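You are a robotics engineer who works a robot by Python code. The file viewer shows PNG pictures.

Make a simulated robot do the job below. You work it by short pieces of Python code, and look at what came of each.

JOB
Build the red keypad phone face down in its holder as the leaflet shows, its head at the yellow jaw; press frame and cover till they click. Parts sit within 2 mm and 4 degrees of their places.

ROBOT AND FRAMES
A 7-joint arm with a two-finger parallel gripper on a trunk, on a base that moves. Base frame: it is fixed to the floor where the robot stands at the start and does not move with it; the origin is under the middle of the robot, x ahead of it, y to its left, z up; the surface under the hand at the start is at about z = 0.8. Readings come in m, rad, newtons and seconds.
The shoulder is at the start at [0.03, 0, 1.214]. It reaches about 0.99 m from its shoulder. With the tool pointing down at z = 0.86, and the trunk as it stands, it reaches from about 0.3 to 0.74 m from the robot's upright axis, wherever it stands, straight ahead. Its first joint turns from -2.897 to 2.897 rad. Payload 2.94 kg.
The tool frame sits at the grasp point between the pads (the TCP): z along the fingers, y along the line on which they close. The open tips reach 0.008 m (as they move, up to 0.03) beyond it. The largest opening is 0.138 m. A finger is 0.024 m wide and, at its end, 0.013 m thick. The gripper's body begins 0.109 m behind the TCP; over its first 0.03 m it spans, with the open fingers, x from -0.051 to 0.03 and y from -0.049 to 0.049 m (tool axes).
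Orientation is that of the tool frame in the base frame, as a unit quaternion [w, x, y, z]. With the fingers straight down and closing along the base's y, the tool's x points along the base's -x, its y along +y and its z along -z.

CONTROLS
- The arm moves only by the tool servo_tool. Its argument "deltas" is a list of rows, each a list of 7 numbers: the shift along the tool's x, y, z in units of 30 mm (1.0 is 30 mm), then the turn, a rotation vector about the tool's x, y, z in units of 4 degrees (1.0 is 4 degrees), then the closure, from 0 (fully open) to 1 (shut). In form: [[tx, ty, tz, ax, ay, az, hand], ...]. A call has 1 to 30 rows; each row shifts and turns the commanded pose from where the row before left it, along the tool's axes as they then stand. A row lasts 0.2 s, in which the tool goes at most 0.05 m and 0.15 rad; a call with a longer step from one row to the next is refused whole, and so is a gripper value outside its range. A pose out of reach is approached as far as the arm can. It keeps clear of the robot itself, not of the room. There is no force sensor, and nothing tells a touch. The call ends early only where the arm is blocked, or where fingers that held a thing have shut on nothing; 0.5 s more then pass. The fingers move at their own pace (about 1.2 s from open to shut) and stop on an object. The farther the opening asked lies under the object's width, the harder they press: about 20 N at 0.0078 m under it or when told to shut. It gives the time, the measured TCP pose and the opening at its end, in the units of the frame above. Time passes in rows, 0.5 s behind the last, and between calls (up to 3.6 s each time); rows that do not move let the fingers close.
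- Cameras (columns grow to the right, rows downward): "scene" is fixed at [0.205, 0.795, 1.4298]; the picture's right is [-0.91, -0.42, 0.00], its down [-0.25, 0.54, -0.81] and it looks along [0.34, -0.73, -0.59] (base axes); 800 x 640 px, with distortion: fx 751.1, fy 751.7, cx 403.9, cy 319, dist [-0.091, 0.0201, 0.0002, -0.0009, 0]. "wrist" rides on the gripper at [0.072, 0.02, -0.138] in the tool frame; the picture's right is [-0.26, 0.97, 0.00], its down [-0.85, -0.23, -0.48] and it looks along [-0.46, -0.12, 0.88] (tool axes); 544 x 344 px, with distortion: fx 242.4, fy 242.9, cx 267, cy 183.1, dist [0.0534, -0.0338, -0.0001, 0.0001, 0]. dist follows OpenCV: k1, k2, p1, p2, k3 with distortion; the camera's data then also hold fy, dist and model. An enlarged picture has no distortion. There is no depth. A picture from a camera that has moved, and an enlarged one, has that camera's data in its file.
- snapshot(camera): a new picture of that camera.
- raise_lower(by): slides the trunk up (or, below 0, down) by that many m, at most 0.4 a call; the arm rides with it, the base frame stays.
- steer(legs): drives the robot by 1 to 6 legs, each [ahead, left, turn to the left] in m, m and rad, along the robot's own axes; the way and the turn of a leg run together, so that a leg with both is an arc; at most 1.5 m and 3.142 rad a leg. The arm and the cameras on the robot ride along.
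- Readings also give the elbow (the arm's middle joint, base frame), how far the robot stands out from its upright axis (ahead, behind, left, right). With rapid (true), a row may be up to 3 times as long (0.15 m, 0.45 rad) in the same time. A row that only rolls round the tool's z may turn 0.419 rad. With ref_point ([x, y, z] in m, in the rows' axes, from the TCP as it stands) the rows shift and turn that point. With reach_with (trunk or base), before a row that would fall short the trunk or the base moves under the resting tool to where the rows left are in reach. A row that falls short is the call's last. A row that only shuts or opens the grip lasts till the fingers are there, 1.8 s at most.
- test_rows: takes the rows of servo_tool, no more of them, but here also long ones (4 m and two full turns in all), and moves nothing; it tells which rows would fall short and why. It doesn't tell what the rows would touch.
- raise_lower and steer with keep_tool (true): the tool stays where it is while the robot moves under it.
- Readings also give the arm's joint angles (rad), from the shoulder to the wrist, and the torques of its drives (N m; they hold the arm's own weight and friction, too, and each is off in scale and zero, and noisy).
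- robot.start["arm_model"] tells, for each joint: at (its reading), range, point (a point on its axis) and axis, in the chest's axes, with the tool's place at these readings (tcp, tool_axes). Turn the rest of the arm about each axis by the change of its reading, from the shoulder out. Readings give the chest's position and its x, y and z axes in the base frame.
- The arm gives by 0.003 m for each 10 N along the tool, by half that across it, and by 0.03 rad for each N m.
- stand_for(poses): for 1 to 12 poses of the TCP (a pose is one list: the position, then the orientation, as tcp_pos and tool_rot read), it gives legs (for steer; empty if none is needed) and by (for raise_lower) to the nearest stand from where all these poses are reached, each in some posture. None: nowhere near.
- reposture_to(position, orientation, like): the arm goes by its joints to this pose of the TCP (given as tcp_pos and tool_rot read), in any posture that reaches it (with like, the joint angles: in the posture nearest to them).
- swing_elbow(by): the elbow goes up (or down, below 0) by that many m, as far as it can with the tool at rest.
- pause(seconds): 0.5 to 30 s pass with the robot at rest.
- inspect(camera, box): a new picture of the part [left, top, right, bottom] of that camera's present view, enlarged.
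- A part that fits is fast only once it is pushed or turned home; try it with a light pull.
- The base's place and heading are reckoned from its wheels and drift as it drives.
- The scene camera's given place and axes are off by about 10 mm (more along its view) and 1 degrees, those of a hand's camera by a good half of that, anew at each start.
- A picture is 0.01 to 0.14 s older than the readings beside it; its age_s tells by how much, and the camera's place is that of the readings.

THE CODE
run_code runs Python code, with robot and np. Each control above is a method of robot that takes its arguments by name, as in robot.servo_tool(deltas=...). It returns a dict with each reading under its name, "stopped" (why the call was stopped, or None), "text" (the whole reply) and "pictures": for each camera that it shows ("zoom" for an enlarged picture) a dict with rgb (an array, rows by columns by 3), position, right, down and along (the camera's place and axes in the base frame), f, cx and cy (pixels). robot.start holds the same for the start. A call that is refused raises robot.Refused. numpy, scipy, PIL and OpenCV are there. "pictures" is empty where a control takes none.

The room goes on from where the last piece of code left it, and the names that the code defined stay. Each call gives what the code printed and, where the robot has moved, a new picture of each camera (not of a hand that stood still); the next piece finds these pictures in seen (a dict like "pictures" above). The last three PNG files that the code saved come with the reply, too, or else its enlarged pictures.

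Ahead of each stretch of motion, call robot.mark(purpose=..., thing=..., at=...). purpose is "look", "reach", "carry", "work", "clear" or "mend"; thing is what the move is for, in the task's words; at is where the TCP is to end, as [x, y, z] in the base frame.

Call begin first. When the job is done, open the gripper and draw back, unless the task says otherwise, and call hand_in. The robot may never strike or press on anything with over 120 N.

Request:
begin()

```text
The code runs in /workdir/runs/start0.
time: 0.0
tcp_pos: [0.4266, -0.0691, 1.0414]
tool_rot: [0.0, 0.0, 1.0, 0.0]
gripper_width: 0.138
joint angles: [0.161, 0.302, -0.012, 2.091, 0.005, 0.749, -0.176]
joint torques: [-0.76, -14.66, 2.58, -5.37, -0.06, -0.01, -0.19]
elbow: [0.1714, -0.0216, 1.5474]
trunk travel left (down, up): [-0.434, 0.02]
robot x, y, heading: [0.0004, 0.0007, -0.002]
stands out: [0.478, 0.283, 0.283, 0.283]
chest position: [-0.0003, -0.0008, 1.2141]
chest axes: [[1.0, 0.0, 0.0], [0.0, 1.0, 0.0], [0.0, 0.0, 1.0]]
at 0 s; pictures: scene, wrist
```

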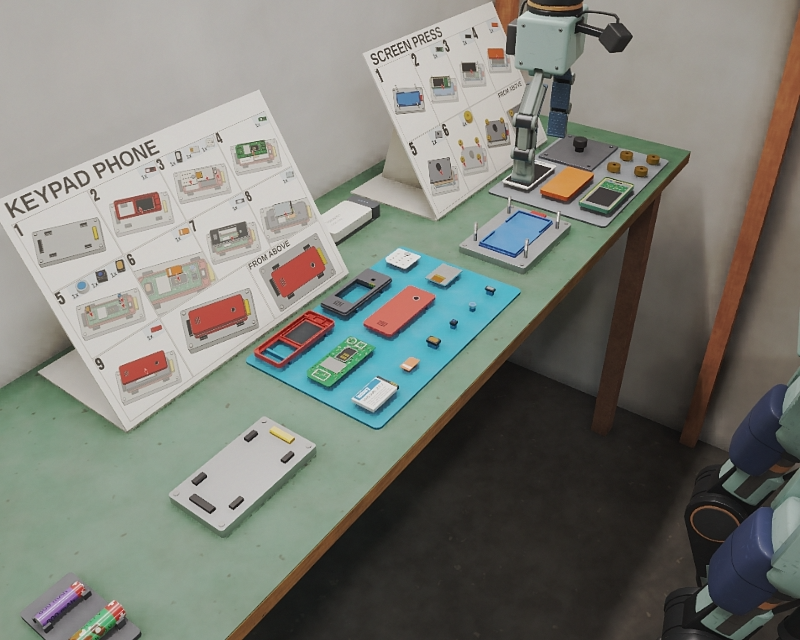

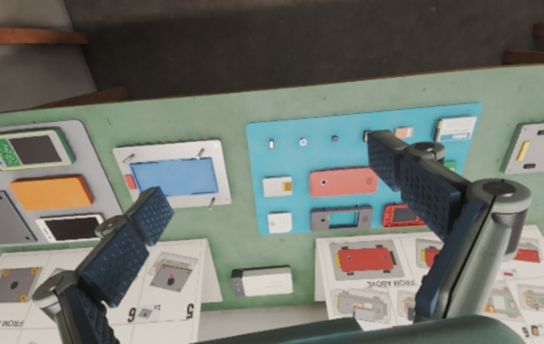

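```python
from PIL import Image
import cv2, json
print({k:(v if k!='pictures' else list(v.keys())) for k,v in robot.start.items() if k!='text'})
def save(p,name):
    Image.fromarray(p['rgb']).save(name)
def zoom(cam,box,name=None):
    r=robot.inspect(camera=cam,box=box)
    p=r['pictures']['zoom']
    if name: save(p,name)
    return p
p=zoom('scene',[0,80,360,440],'a.png'); print(p['rgb'].shape,{k:v for k,v in p.items() if k!='rgb'})
p=zoom('scene',[235,230,535,440],'b.png')
p=zoom('scene',[150,400,330,550],'c.png')
```

```text
{'stopped': None, 'time': 0.0, 'tcp_pos': [0.4266, -0.0691, 1.0414], 'tool_rot': [0.0, 0.0, 1.0, 0.0], 'gripper_width': 0.138, 'joint angles': [0.161, 0.302, -0.012, 2.091, 0.005, 0.749, -0.176], 'joint torques': [-0.76, -14.66, 2.58, -5.37, -0.06, -0.01, -0.19], 'elbow': [0.1714, -0.0216, 1.5474], 'trunk travel left (down, up)': [-0.434, 0.02], 'robot x, y, heading': [0.0004, 0.0007, -0.002], 'stands out': [0.478, 0.283, 0.283, 0.283], 'chest position': [-0.0003, -0.0008, 1.2141], 'chest axes': [[1.0, 0.0, 0.0], [0.0, 1.0, 0.0], [0.0, 0.0, 1.0]], 'pictures': ['scene', 'wrist'], 'arm_model': {'at': [0.16022, 0.30159, -0.01292, 2.09143, 0.00541, 0.74857, -0.17645], 'range': [[-2.86234, 2.86234], [-1.46608, 2.05949], [-2.56563, 2.56563], [0.03491, 2.56563], [-2.86234, 2.86234], [-2.00713, 2.00713], [-3.00197, 3.00197]], 'point': [[0.03, 0.0, -0.14], [0.03, 0.0, 0.0], [0.0617, -0.0051, 0.1031], [0.1678, -0.0227, 0.3336], [0.2675, -0.0403, 0.2748], [0.427, -0.0688, 0.1004], [0.427, -0.0688, 0.0304]], 'axis': [[0.0, 0.0, -1.0], [0.1595, 0.9872, 0.0], [0.2933, -0.0474, 0.9548], [0.1717, 0.9851, -0.0038], [0.67, -0.1197, -0.7326], [0.1756, 0.9845, -0.0002], [0.0001, -0.0002, -1.0]], 'slides': [False, False, False, False, False, False, False], 'tcp':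 [0.427, -0.0689, -0.1716], 'tool_axes': [[-1.0, 0.0, -0.0001], [0.0, 1.0, -0.0002], [0.0001, -0.0002, -1.0]]}}
(640, 800, 3) {'position': array([0.205 , 0.795 , 1.4298]), 'right': array([-0.9052, -0.425 ,  0.    ]), 'down': array([-0.2514,  0.5355, -0.8062]), 'along': array([ 0.3426, -0.7298, -0.5916]), 'f': 1294.3, 'cx': 725.5, 'cy': 425.8, 'age_s': 0.1}
at 0 s; pictures: a.png, b.png, c.png
```

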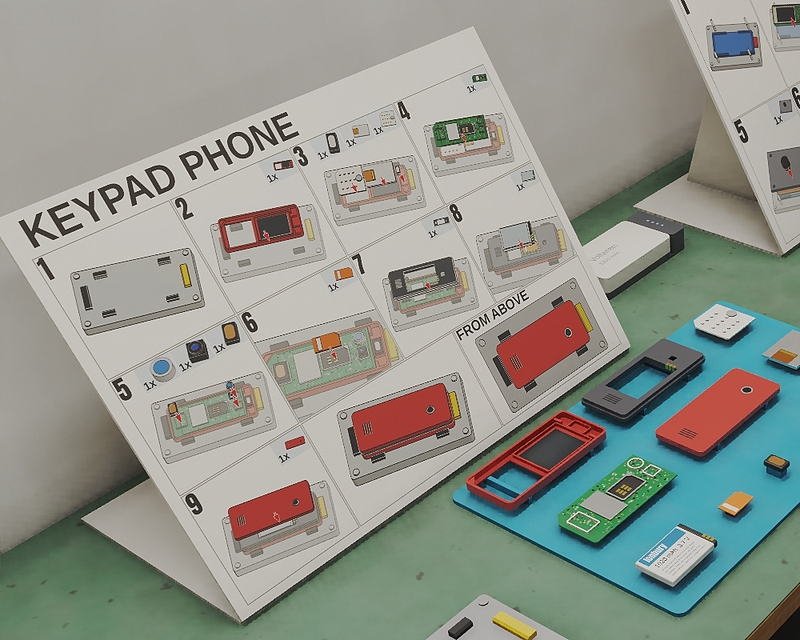

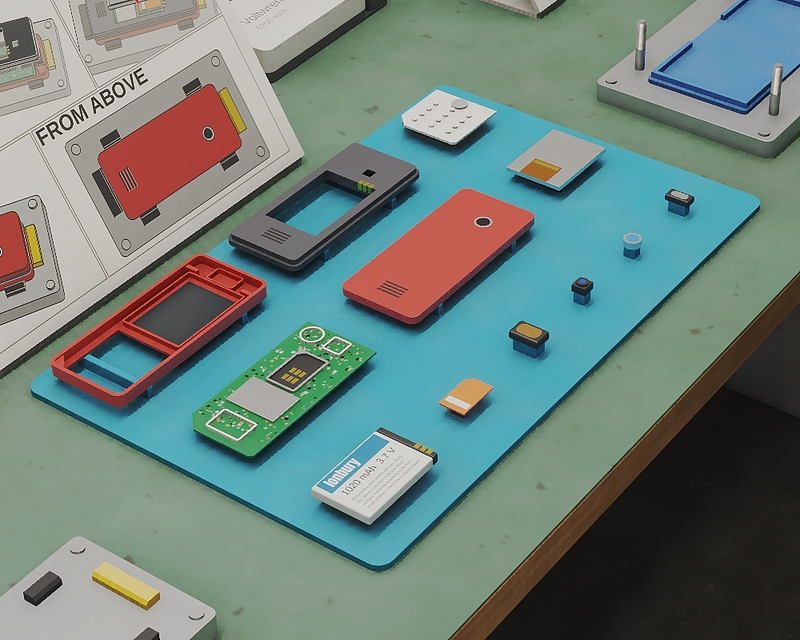

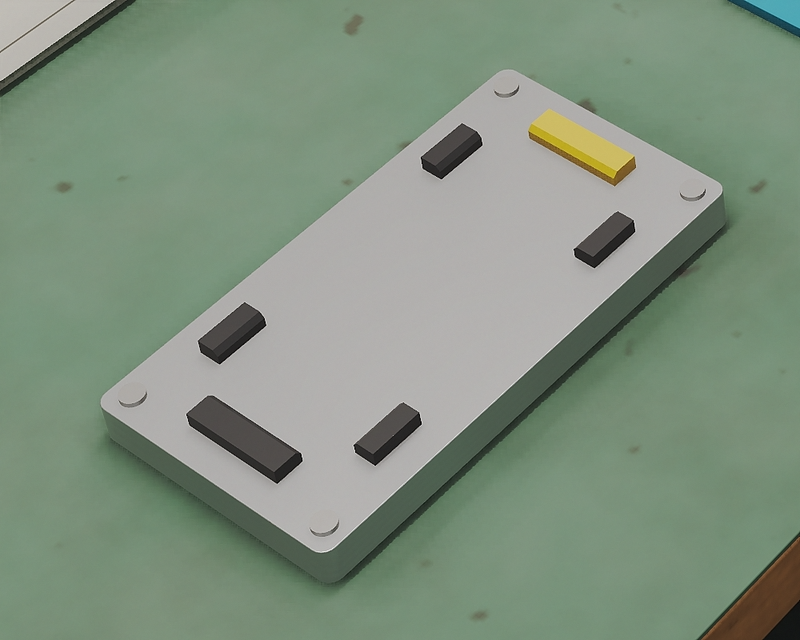

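```python
p=zoom('scene',[85,160,215,264],'a.png')
p=zoom('scene',[155,125,255,210],'b.png')
p=zoom('scene',[205,105,305,185],'c.png')
```

```text
at 0 s; pictures: a.png, b.png, c.png
```

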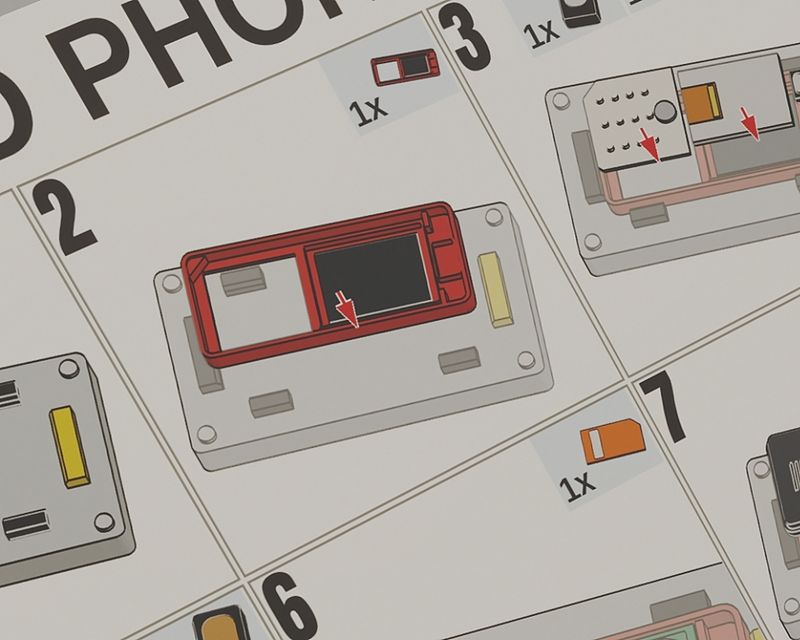

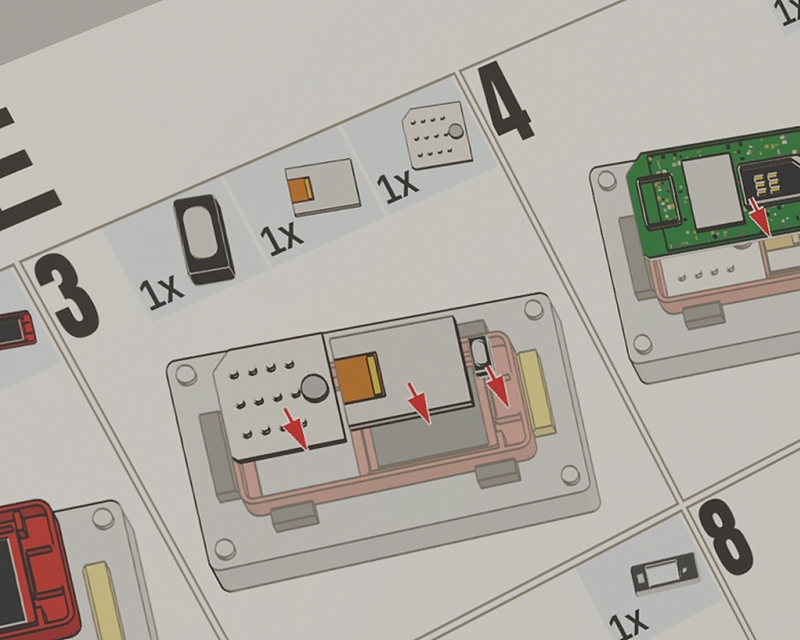

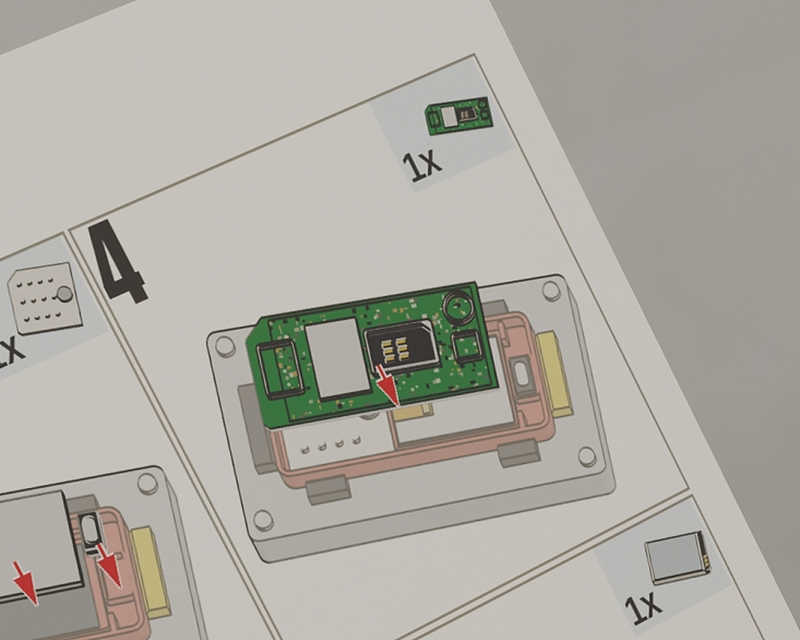

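```python
p=zoom('scene',[50,255,165,350],'a.png')
p=zoom('scene',[125,220,230,320],'b.png')
p=zoom('scene',[185,195,275,275],'c.png')
```

```text
at 0 s; pictures: a.png, b.png, c.png
```

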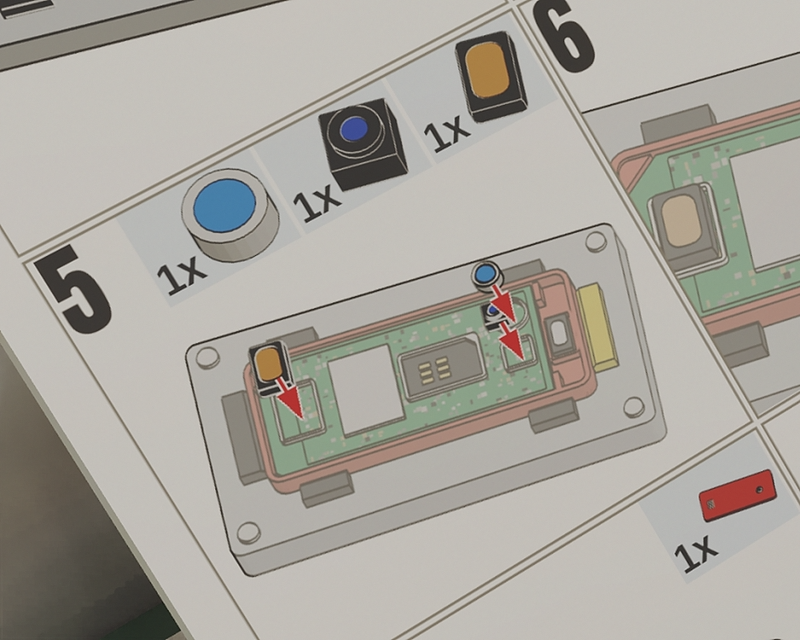

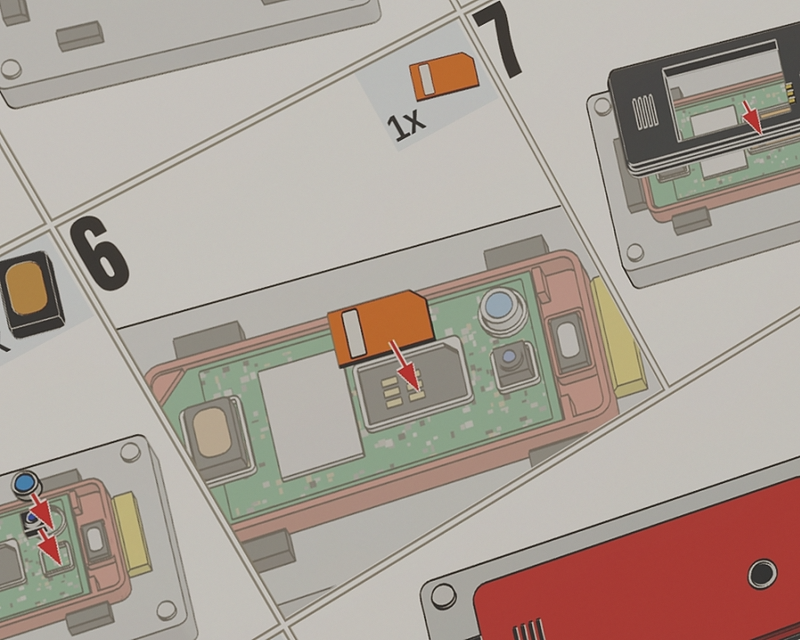

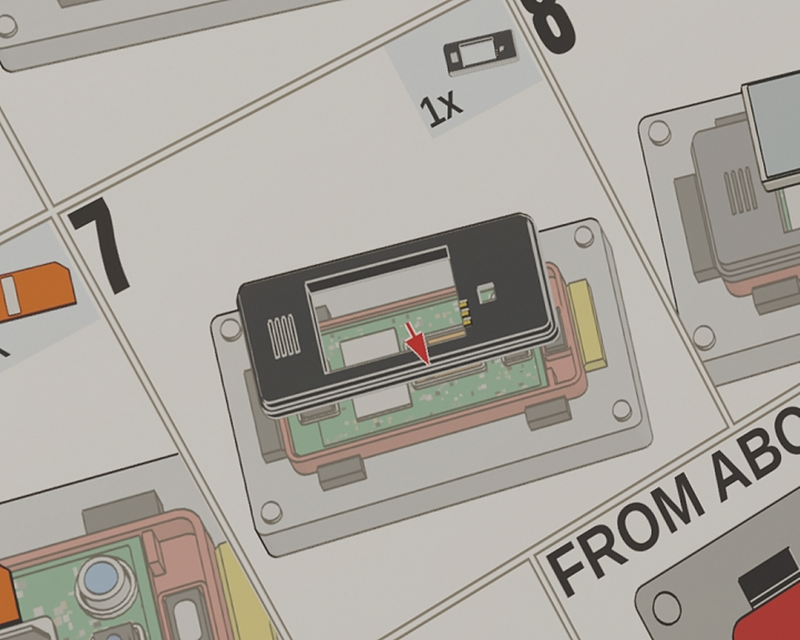

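```python
p=zoom('scene',[240,165,330,250],'a.png')
p=zoom('scene',[90,315,200,415],'b.png')
p=zoom('scene',[170,230,345,365],'c.png')
```

```text
at 0 s; pictures: a.png, b.png, c.png
```

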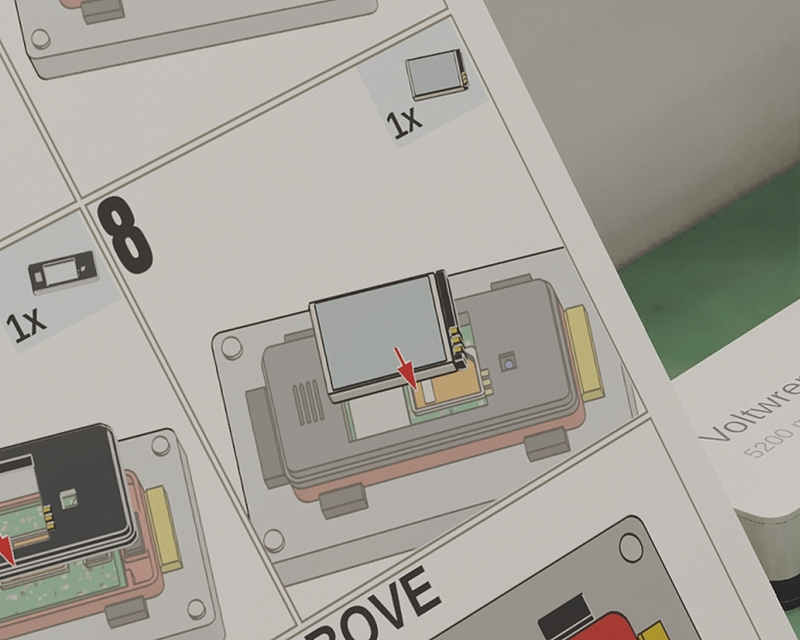

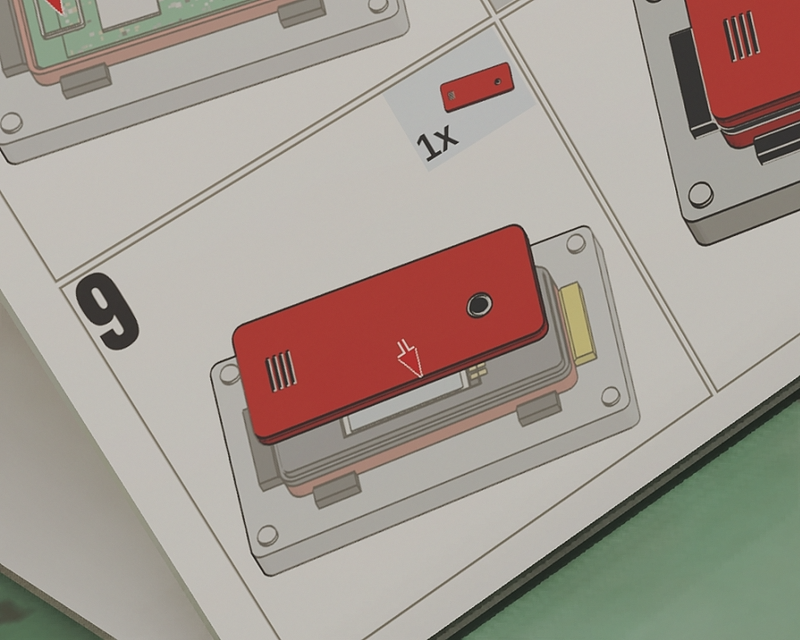

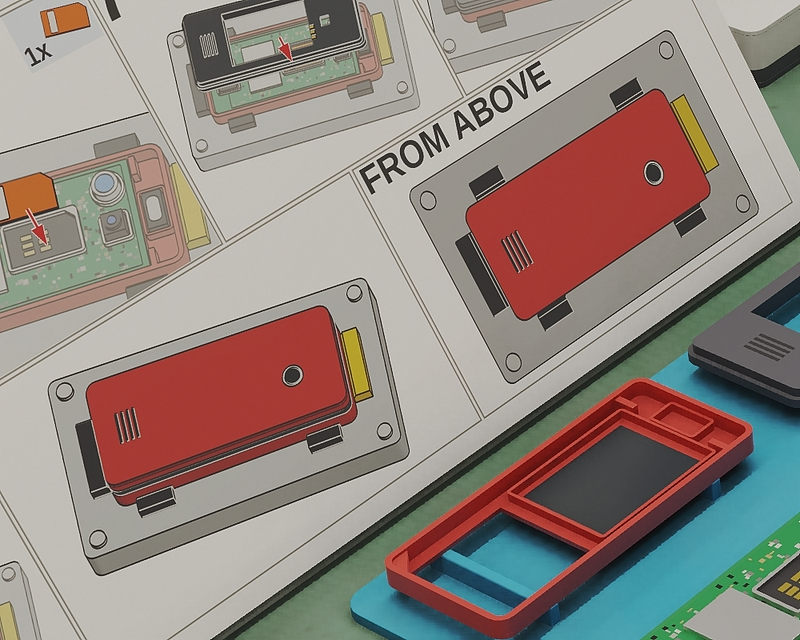

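```python
Z={}
Z['shell']=zoom('scene',[245,298,345,378],'a.png')
Z['board']=zoom('scene',[295,325,395,405],'b.png')
Z['frame']=zoom('scene',[310,255,410,335],'c.png')
```

```text
at 0 s; pictures: a.png, b.png, c.png
```

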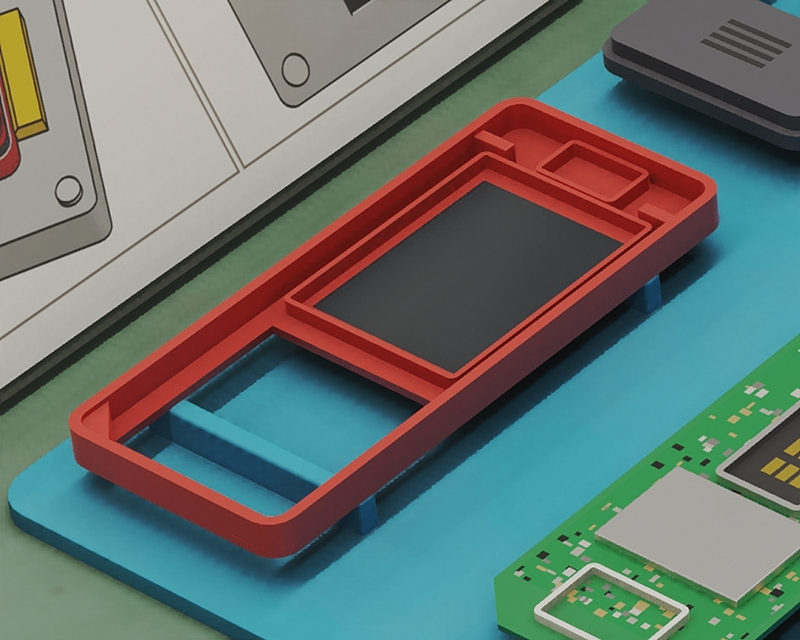

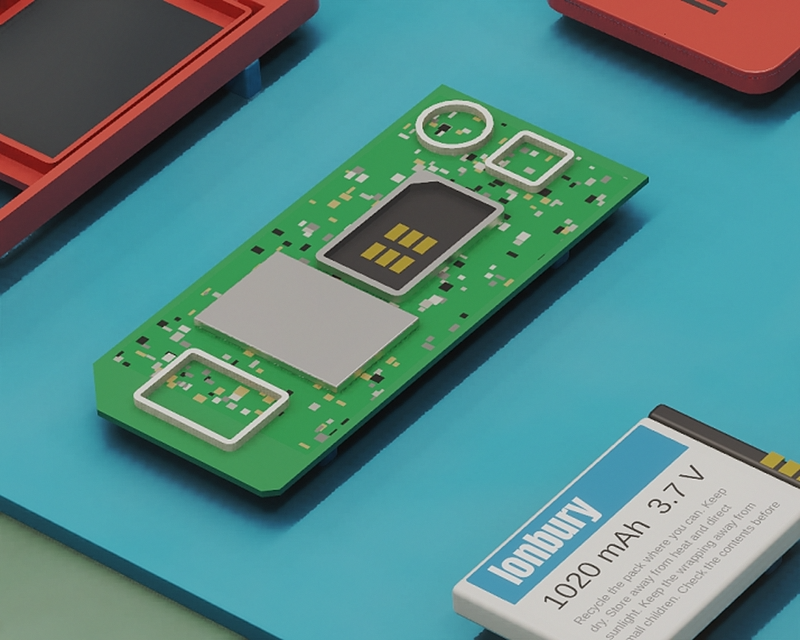

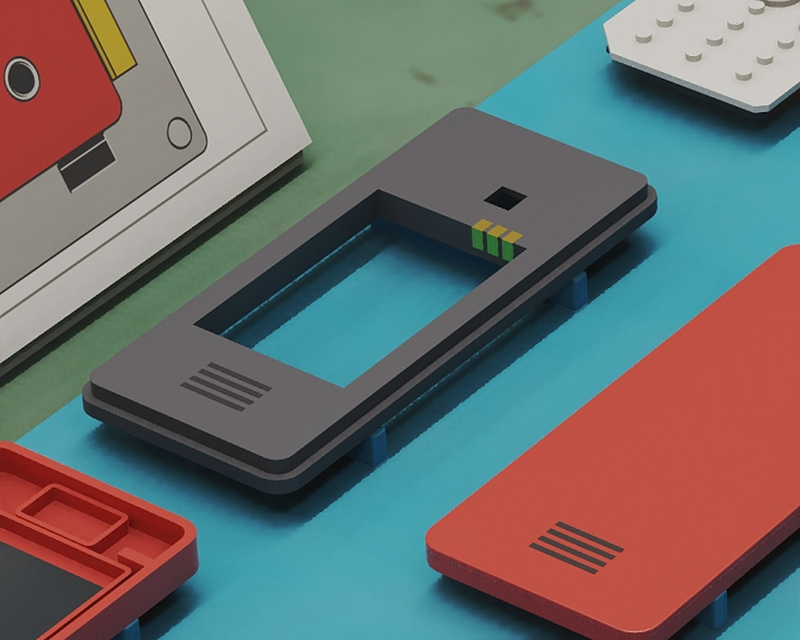

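```python
Z['keydisp']=zoom('scene',[375,230,475,310],'a.png')
Z['small']=zoom('scene',[410,275,510,355],'b.png')
Z['batt']=zoom('scene',[340,345,440,425],'c.png')
Z['cover']=zoom('scene',[350,270,450,350])
```

```text
at 0 s; pictures: a.png, b.png, c.png
```

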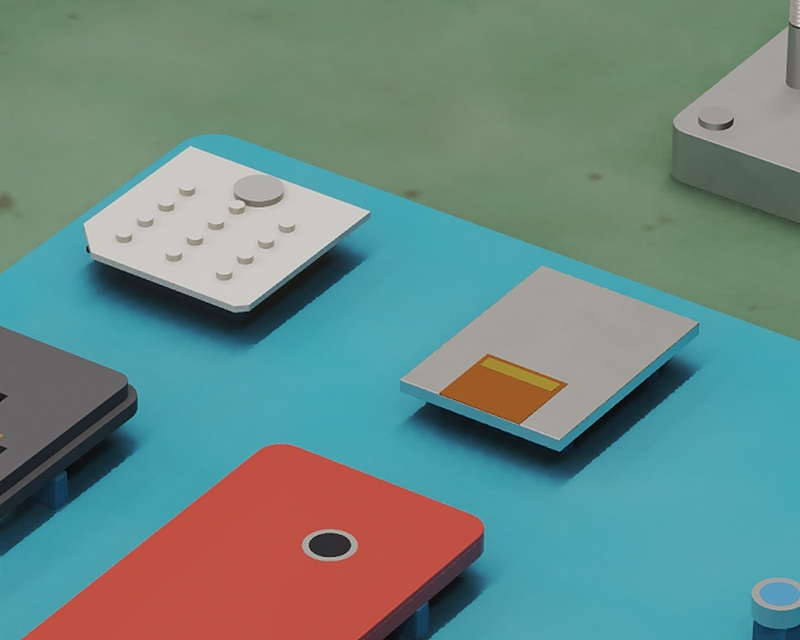

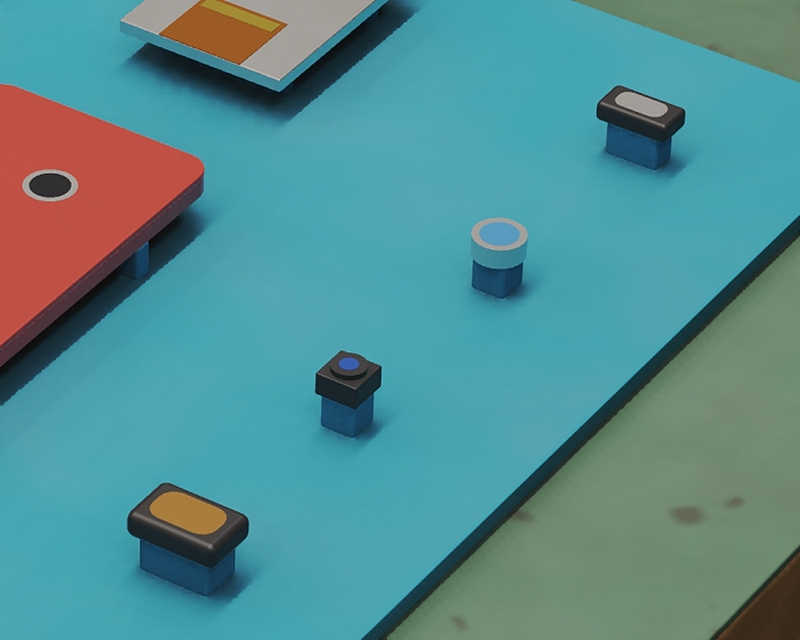

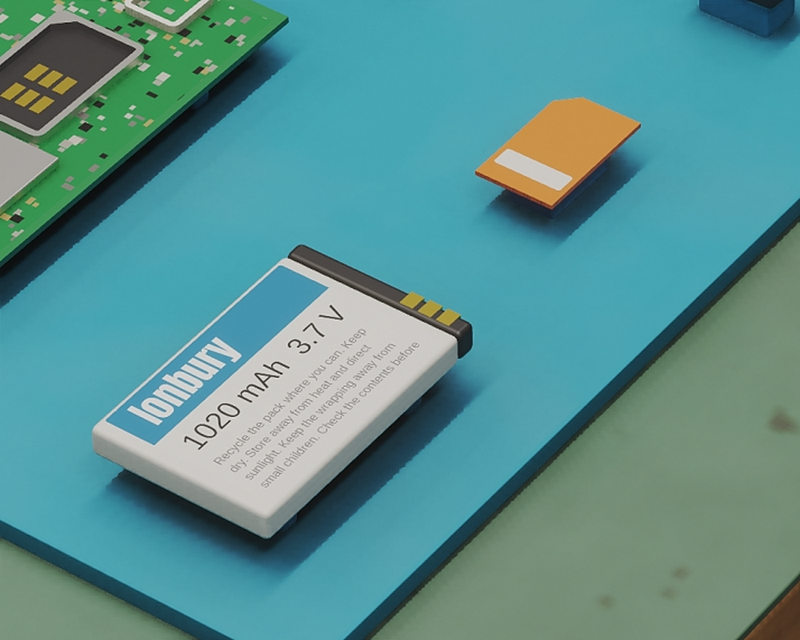

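```python
W0={}
W0['a']=zoom('wrist',[235,95,395,245],'a.png')
W0['b']=zoom('wrist',[360,90,544,240],'b.png')
p=robot.start['pictures']['wrist']; print({k:v for k,v in p.items() if k!='rgb'})
print({k:v for k,v in W0['a'].items() if k!='rgb'}, W0['a']['rgb'].shape)
p=robot.start['pictures']['scene']; print({k:v for k,v in p.items() if k!='rgb'})
```

```text
{'position': array([ 0.3531, -0.0498,  1.1815]), 'right': array([0.2618, 0.9651, 0.0011]), 'down': array([ 0.8488, -0.2309,  0.4756]), 'along': array([ 0.4593, -0.1236, -0.8796]), 'f': 242.4, 'cx': 267.0, 'cy': 183.1, 'fy': 242.9, 'dist': array([ 0.0534, -0.0338, -0.0001,  0.0001,  0.    ]), 'model': 'radial', 'age_s': 0.079}
{'position': array([ 0.3531, -0.0498,  1.1815]), 'right': array([0.2618, 0.9651, 0.0011]), 'down': array([ 0.8488, -0.2309,  0.4756]), 'along': array([ 0.4593, -0.1236, -0.8796]), 'f': 563.1, 'cx': 162.1, 'cy': 202.6, 'age_s': 0.079} (346, 544, 3)
{'position': array([0.205 , 0.795 , 1.4298]), 'right': array([-0.9052, -0.425 ,  0.    ]), 'down': array([-0.2514,  0.5355, -0.8062]), 'along': array([ 0.3426, -0.7298, -0.5916]), 'f': 751.1, 'cx': 403.9, 'cy': 319.0, 'fy': 751.7, 'dist': array([-0.091 ,  0.0201,  0.0002, -0.0009,  0.    ]), 'model': 'radial', 'age_s': 0.1}
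at 0 s; pictures: a.png, b.png
```

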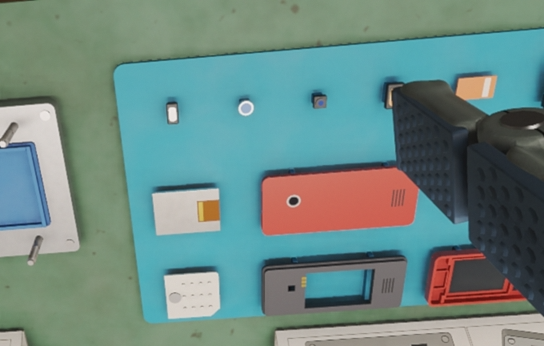

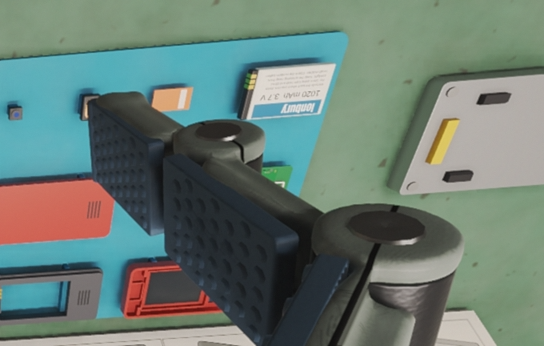

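```python
from scipy.spatial.transform import Rotation as Rot
from scipy.optimize import least_squares
np.set_printoptions(precision=4,suppress=True,linewidth=160)
def camR(p):
    M=np.array([p['right'],p['down'],p['along']],float).T
    u,s,vt=np.linalg.svd(M); return u@vt
def norm_xy(p,uv):
    uv=np.atleast_2d(np.array(uv,float))
    if 'dist' in p and p.get('dist') is not None:
        K=np.array([[p['f'],0,p['cx']],[0,p.get('fy',p['f']),p['cy']],[0,0,1]])
        return cv2.undistortPoints(uv.reshape(-1,1,2),K,np.array(p['dist'],float)).reshape(-1,2)
    return np.c_[(uv[:,0]-p['cx'])/p['f'],(uv[:,1]-p['cy'])/p['f']]
def ray0(p,uv):
    n=norm_xy(p,uv); d=np.c_[n,np.ones(len(n))]@camR(p).T
    return np.array(p['position'],float),d/np.linalg.norm(d,axis=1)[:,None]
def onz0(p,uv,z):
    o,d=ray0(p,uv); return o+d*((z-o[2])/d[:,2])[:,None]
def tri(rays):
    A=np.zeros((3,3));b=np.zeros(3)
    for o,d in rays:
        d=d.reshape(3);P=np.eye(3)-np.outer(d,d);A+=P;b+=P@o
    x=np.linalg.solve(A,b)
    return x,[np.linalg.norm(np.cross(x-o,d.reshape(3))) for o,d in rays]
S0=robot.start['pictures']['scene'];Wf0=robot.start['pictures']['wrist']
Z['holder']=zoom('scene',[150,400,330,550])
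for n,a,b in [('ear',(Z['small'],(641,104)),(W0['a'],(172,113))),('vib',(Z['small'],(499,234)),(W0['a'],(246,108))),('cam',(Z['small'],(349,364)),(W0['a'],(320,102))),('coverlens',(Z['small'],(50,185)),(W0['a'],(293,201))),('key',(Z['keydisp'],(259,187)),(W0['a'],(175,298))),('screwNR',(Z['holder'],(692,190)),(W0['b'],(450,91))),('screwFR',(Z['holder'],(506,88)),(W0['b'],(411,186)))]:
    print(n,tri([ray0(*a),ray0(*b)]))
print('mat',onz0(S0,[(246,361),(378,429),(521,291),(400,245)],0.8))
print('holder',onz0(Z['holder'],[(692,190),(506,88),(132,393),(324,522)],0.812))
print('table edge',onz0(S0,[(225,638),(690,152)],0.8))
print('leaflet base',onz0(S0,[(128,431),(349,275)],0.8))
print('shell',onz0(Z['shell'],[(515,92),(730,185),(275,538),(60,425)],0.816))
```

```text
ear (array([ 0.4761, -0.0761,  0.8227]), [np.float64(0.0004641231893790188), np.float64(0.00046412318937890523)])
vib (array([ 0.4855, -0.0278,  0.8221]), [np.float64(0.0008397202117779834), np.float64(0.0008397202117781569)])
cam (array([0.4943, 0.0202, 0.8227]), [np.float64(0.0005757712846353882), np.float64(0.0005757712846355042)])
coverlens (array([ 0.5635, -0.0084,  0.8219]), [np.float64(0.0008476642213038019), np.float64(0.0008476642213038979)])
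key (array([ 0.6258, -0.1128,  0.8227]), [np.float64(0.0006830480177173529), np.float64(0.0006830480177176104)])
screwNR (array([0.5569, 0.3006, 0.8151]), [np.float64(0.0005996705733481123), np.float64(0.0005996705733482283)])
screwFR (array([0.6251, 0.2886, 0.8151]), [np.float64(0.0010372159176890744), np.float64(0.0010372159176889513)])
mat [[ 0.7188  0.1916  0.8   ]
 [ 0.504   0.2301  0.8   ]
 [ 0.4411 -0.1206  0.8   ]
 [ 0.6626 -0.1646  0.8   ]]
holder [[0.558  0.2983 0.812 ]
 [0.626  0.2865 0.812 ]
 [0.6499 0.4196 0.812 ]
 [0.5815 0.4319 0.812 ]]
table edge [[ 0.5086  0.5309  0.8   ]
 [ 0.2791 -0.7691  0.8   ]]
leaflet base [[ 0.7714  0.3617  0.8   ]
 [ 0.695  -0.0497  0.8   ]]
shell [[0.6907 0.0739 0.816 ]
 [0.6427 0.0819 0.816 ]
 [0.662  0.1961 0.816 ]
 [0.7097 0.1865 0.816 ]]
at 0 s; pictures: 023_zoom.png
```

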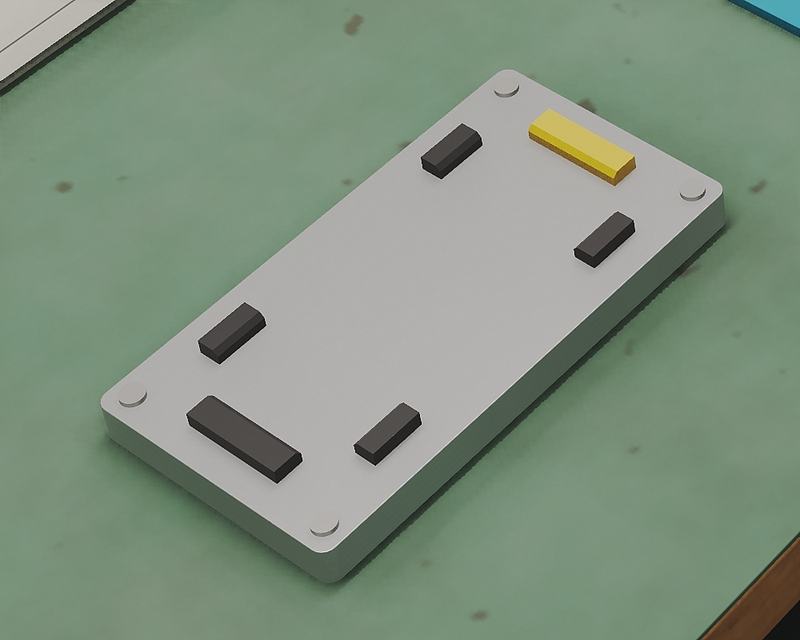

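```python
import time
t=time.time(); p=zoom('scene',[480,60,613,190],'a.png'); print(time.time()-t,p['f'])
t=time.time(); p=zoom('wrist',[355,120,445,200],'b.png'); print(time.time()-t,p['f'])
t=time.time(); p=zoom('wrist',[100,175,190,255],'c.png'); print(time.time()-t,p['f'])
def Rtool(yaw_deg):
    return Rot.from_euler('z',yaw_deg,degrees=True).as_matrix()@np.diag([-1.,1,-1])
def quat(R):
    q=Rot.from_matrix(R).as_quat(); return [q[3],q[0],q[1],q[2]]
def q2R(q): return Rot.from_quat([q[1],q[2],q[3],q[0]]).as_matrix()
P=[[0.675,0.135,0.84]+quat(Rtool(80)),[0.603,0.36,0.84]+quat(Rtool(80)),[0.612,0.41,0.84]+quat(Rtool(80)),[0.612,0.41,0.84]+quat(Rtool(-10)),[0.612,0.41,0.92]+quat(Rtool(-10)),[0.476,-0.076,0.84]+quat(Rtool(80))]
print(robot.stand_for(poses=[[float(x) for x in q] for q in P])['text'])
print(robot.inspect(camera='wrist',box=[100,175,190,255])['text'])
```

```text
1.761103868484497 3581.0
0.7312169075012207 1058.9
0.674262285232544 1057.7
legs: [[0.15, 0.075, 0.0]]
by: 0.0
4.36 times; it has an f, cx and cy of its own
at 0 s; pictures: scene, wrist, a.png, b.png, c.png
```

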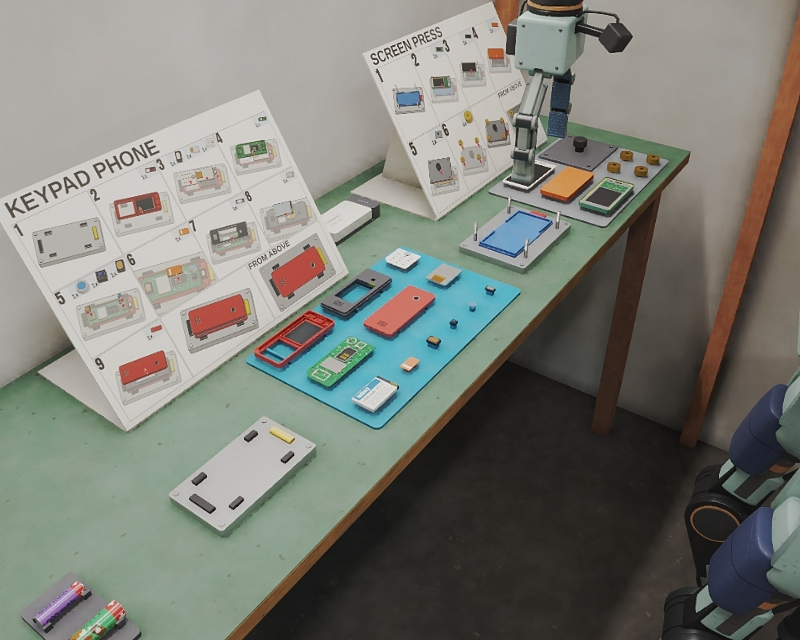

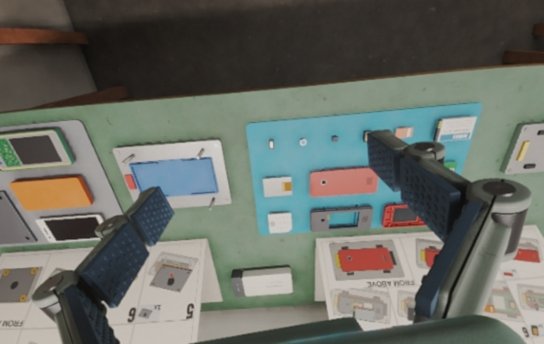

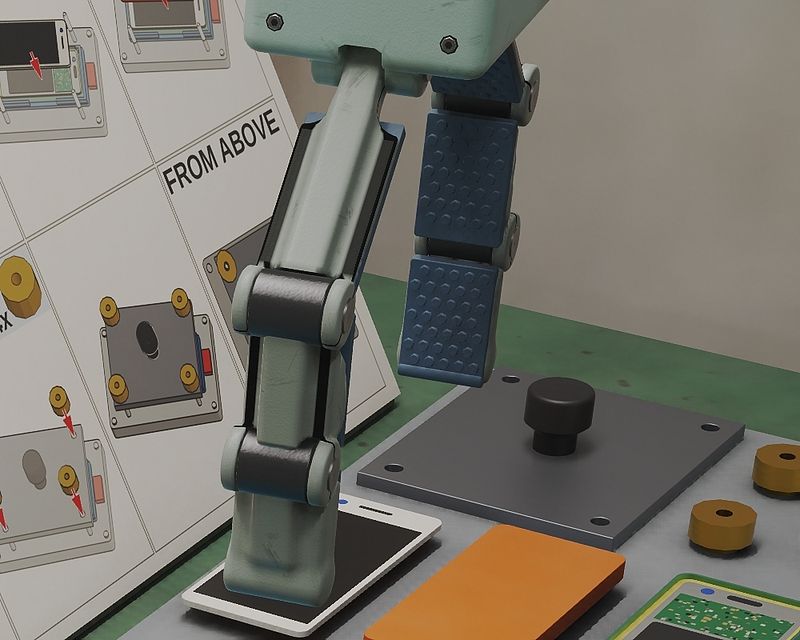

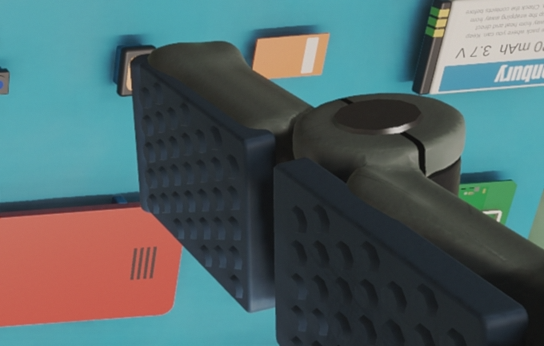

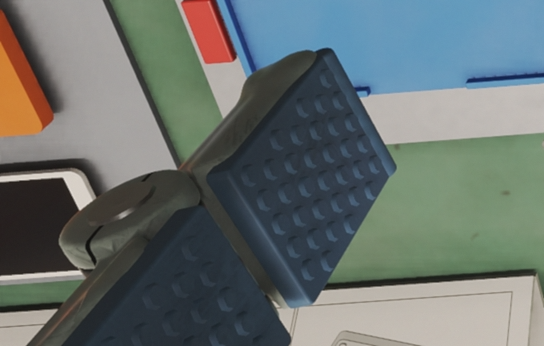

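```python
import pickle,os
def zq(cam,box):
    return robot.inspect(camera=cam,box=[int(round(b)) for b in box])['pictures']['zoom']
SC0=[]
for (x,y) in [(240,290),(300,250),(370,225),(410,260),(340,280),(290,330),(340,335),(400,320),(160,440),(200,405),(190,445),(30,430),(110,500),(60,540),(450,190),(260,400)]:
    SC0.append(zq('scene',[x,y,x+125,y+100]))
print([round(p['f']) for p in SC0])
TH=np.radians(-10.0)
def uv2xy(u,v,th=None):
    th=TH if th is None else th
    return np.cos(th)*u-np.sin(th)*v, np.sin(th)*u+np.cos(th)*v
def xy2uv(x,y,th=None):
    th=TH if th is None else th
    return np.cos(th)*x+np.sin(th)*y, -np.sin(th)*x+np.cos(th)*y
def n2pix(p,x,y):
    if p.get('dist') is not None:
        k1,k2,p1,p2,k3=p['dist']; r2=x*x+y*y; g=1+k1*r2+k2*r2**2+k3*r2**3
        xd=x*g+2*p1*x*y+p2*(r2+2*x*x); yd=y*g+p1*(r2+2*y*y)+2*p2*x*y
        bad=r2>2.0
        return np.where(bad,-1e3,p['f']*xd+p['cx']),np.where(bad,-1e3,p.get('fy',p['f'])*yd+p['cy'])
    return p['f']*x+p['cx'],p['f']*y+p['cy']
def sample(pics,C,R,X):
    # X (h,w,3) world -> image from list of pics of one camera pose
    Y=(X-C)@R; x=Y[...,0]/Y[...,2]; y=Y[...,1]/Y[...,2]
    acc=np.zeros(X.shape,np.float64); ws=np.zeros(X.shape[:2])
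    for p in pics:
        a,b=n2pix(p,x,y); h,w=p['rgb'].shape[:2]
        m=np.clip(np.minimum(np.minimum(a,w-1-a),np.minimum(b,h-1-b))-1,0,20)/20*(Y[...,2]>0)
        if m.max()<=0: continue
        m=m*(p['f']/1000.)**6
        im=cv2.remap(p['rgb'].astype(np.float32),a.astype(np.float32),b.astype(np.float32),cv2.INTER_CUBIC)
        acc+=im*m[...,None]; ws+=m
    return np.clip(acc/np.maximum(ws,1e-12)[...,None],0,255),ws>0
def grid(u0,v0,z,hw,hh,res):
    # picture: right = -v (head), up = +u
    a=np.arange(-hw,hw+res/2,res); b=np.arange(-hh,hh+res/2,res)
    V,U=np.meshgrid(v0-a,u0-b); x,y=uv2xy(U,V)
    return np.dstack([x,y,np.full_like(x,z)])
im,_=sample(SC0+[S0],np.array(S0['position']),camR(S0),grid(0.56,0.25,0.82,0.32,0.15,0.0004))
Image.fromarray(im.astype(np.uint8)).save('a.png')
pickle.dump((SC0,S0,Wf0,W0,Z),open('start.pkl','wb'))
```

```text
[4779, 4798, 4795, 4785, 4802, 4792, 4792, 4789, 4663, 4713, 4675, 4524, 4559, 4463, 4754, 4745]
at 0 s; pictures: a.png
```

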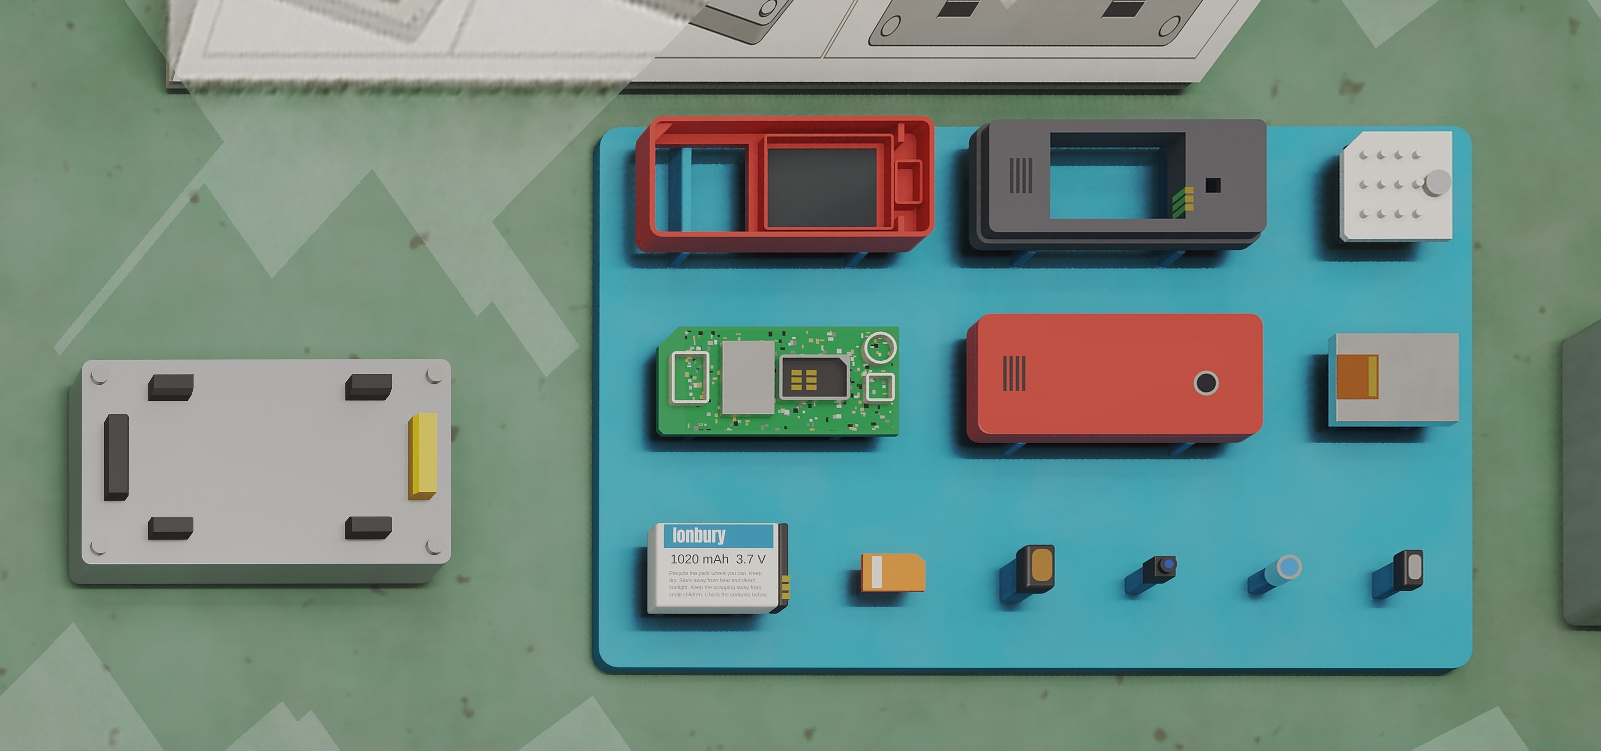

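```python
VIEWS=[]
def wmosaic(n=3,box=(0,0,544,344)):
    l,t,r,b=box; w=(r-l)/n; h=(b-t)/n; out=[]
    for i in range(n):
        for j in range(n):
            out.append(zq('wrist',[max(0,l+i*w-4),max(0,t+j*h-3),min(544,l+(i+1)*w+4),min(344,t+(j+1)*h+3)]))
    return out
def addview(r,pics,name):
    v=dict(name=name,r={k:x for k,x in r.items() if k not in('pictures','text')},pics=pics,C=np.array(pics[0]['position'],float),R=camR(pics[0]))
    VIEWS.append(v); return v
v=addview(robot.start,wmosaic(3)+[Wf0],'start')
v['tips']=[zq('wrist',[355,120,445,177]),zq('wrist',[110,183,200,250])]
v['stips']=[zq('scene',[480,95,605,195])]
def show(r):
    print({k:r[k] for k in ['stopped','time','tcp_pos','tool_rot','gripper_width']})
    print('q',r['joint angles'],'tau',r['joint torques'],'base',r['robot x, y, heading'],'chest',r['chest position'])
robot.mark(purpose='reach',thing='bench with the phone parts and the holder',at=[0.517,0.061,1.041])
r=robot.steer(legs=[[0.09,0.13,0.0]])
print(r['text'])
LAST=r
```

```text
time: 1.9
tcp_pos: [0.5177, 0.0605, 1.0432]
tool_rot: [-0.001, -0.002, 1.0, 0.0]
gripper_width: 0.138
joint angles: [0.161, 0.302, -0.014, 2.091, 0.005, 0.749, -0.176]
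joint torques: [-0.38, -15.12, 2.46, -5.05, 0.05, -0.16, -0.26]
elbow: [0.2579, 0.1075, 1.5469]
trunk travel left (down, up): [-0.434, 0.02]
robot x, y, heading: [0.0916, 0.1279, 0.006]
stands out: [0.478, 0.283, 0.283, 0.283]
chest position: [0.0899, 0.1284, 1.215]
chest axes: [[1.0, 0.0043, 0.0002], [-0.0043, 1.0, 0.0001], [-0.0002, -0.0001, 1.0]]
at 2 s; pictures: scene, wrist, 055_zoom.png, 056_zoom.png, 057_zoom.png
```

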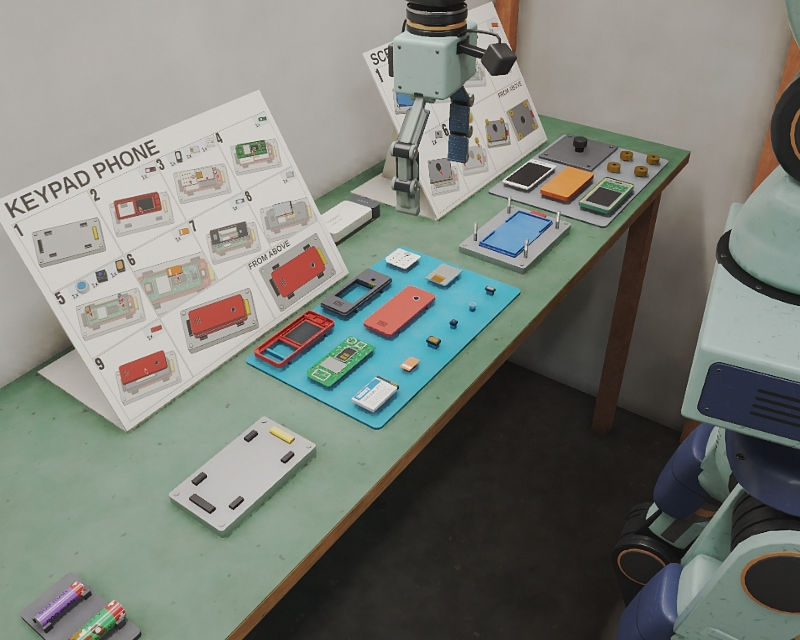

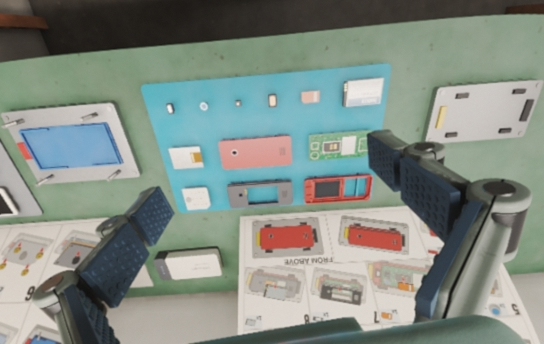

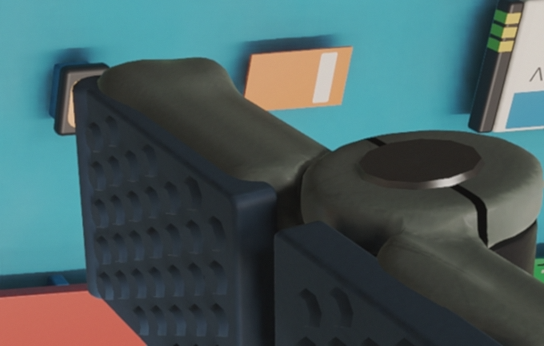

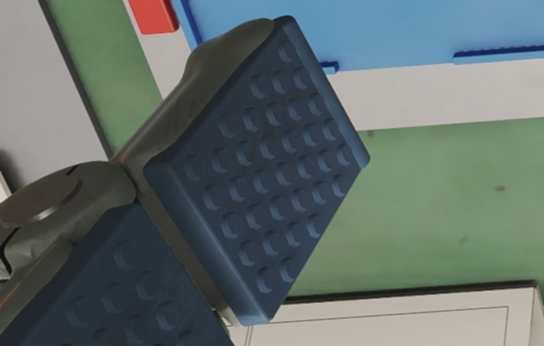

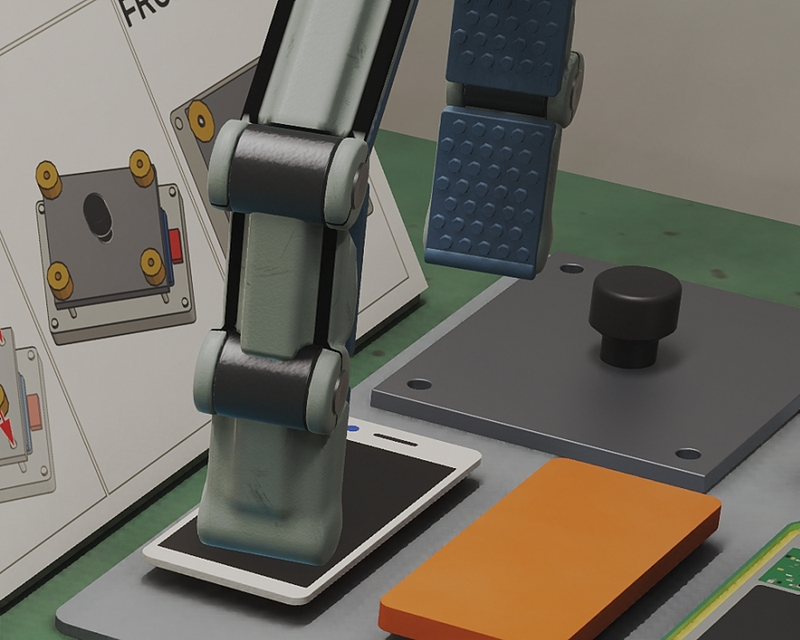

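```python
pw=robot.snapshot(camera='wrist'); print(pw['text']); print(pw.keys())
pw=pw['pictures']['wrist']
print({k:v for k,v in pw.items() if k!='rgb'}); print({k:v for k,v in seen['wrist'].items() if k!='rgb'})
v=addview(LAST,wmosaic(4,(130,55,544,300))+[zq('wrist',[0,80,160,200]),pw],'after_steer')
v['stips']=[zq('scene',[370,120,495,220]),zq('scene',[380,20,505,120])]
print([ (p['position'],round(p['f'])) for p in v['pics'][:4]])
im,_=sample(v['pics'],v['C'],v['R'],grid(0.56,0.25,0.82,0.32,0.15,0.0004))
Image.fromarray(im.astype(np.uint8)).save('a.png')
```

```text
taken
dict_keys(['stopped', 'text', 'taken', 'pictures'])
{'position': array([0.4439, 0.0804, 1.1807]), 'right': array([0.2589, 0.9659, 0.0011]), 'down': array([ 0.8487, -0.228 ,  0.4773]), 'along': array([ 0.4612, -0.1226, -0.8788]), 'f': 242.4, 'cx': 267.0, 'cy': 183.1, 'fy': 242.9, 'dist': array([ 0.0534, -0.0338, -0.0001,  0.0001,  0.    ]), 'model': 'radial', 'age_s': 0.094}
{'position': array([0.4439, 0.0804, 1.1807]), 'right': array([0.2589, 0.9659, 0.0011]), 'down': array([ 0.8487, -0.228 ,  0.4773]), 'along': array([ 0.4612, -0.1226, -0.8788]), 'f': 242.4, 'cx': 267.0, 'cy': 183.1, 'fy': 242.9, 'dist': array([ 0.0534, -0.0338, -0.0001,  0.0001,  0.    ]), 'model': 'radial', 'age_s': 0.094}
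[(array([0.4439, 0.0804, 1.1807]), 1197), (array([0.4439, 0.0804, 1.1807]), 1197), (array([0.4439, 0.0804, 1.1807]), 1197), (array([0.4439, 0.0804, 1.1807]), 1197)]
at 2 s; pictures: a.png
```

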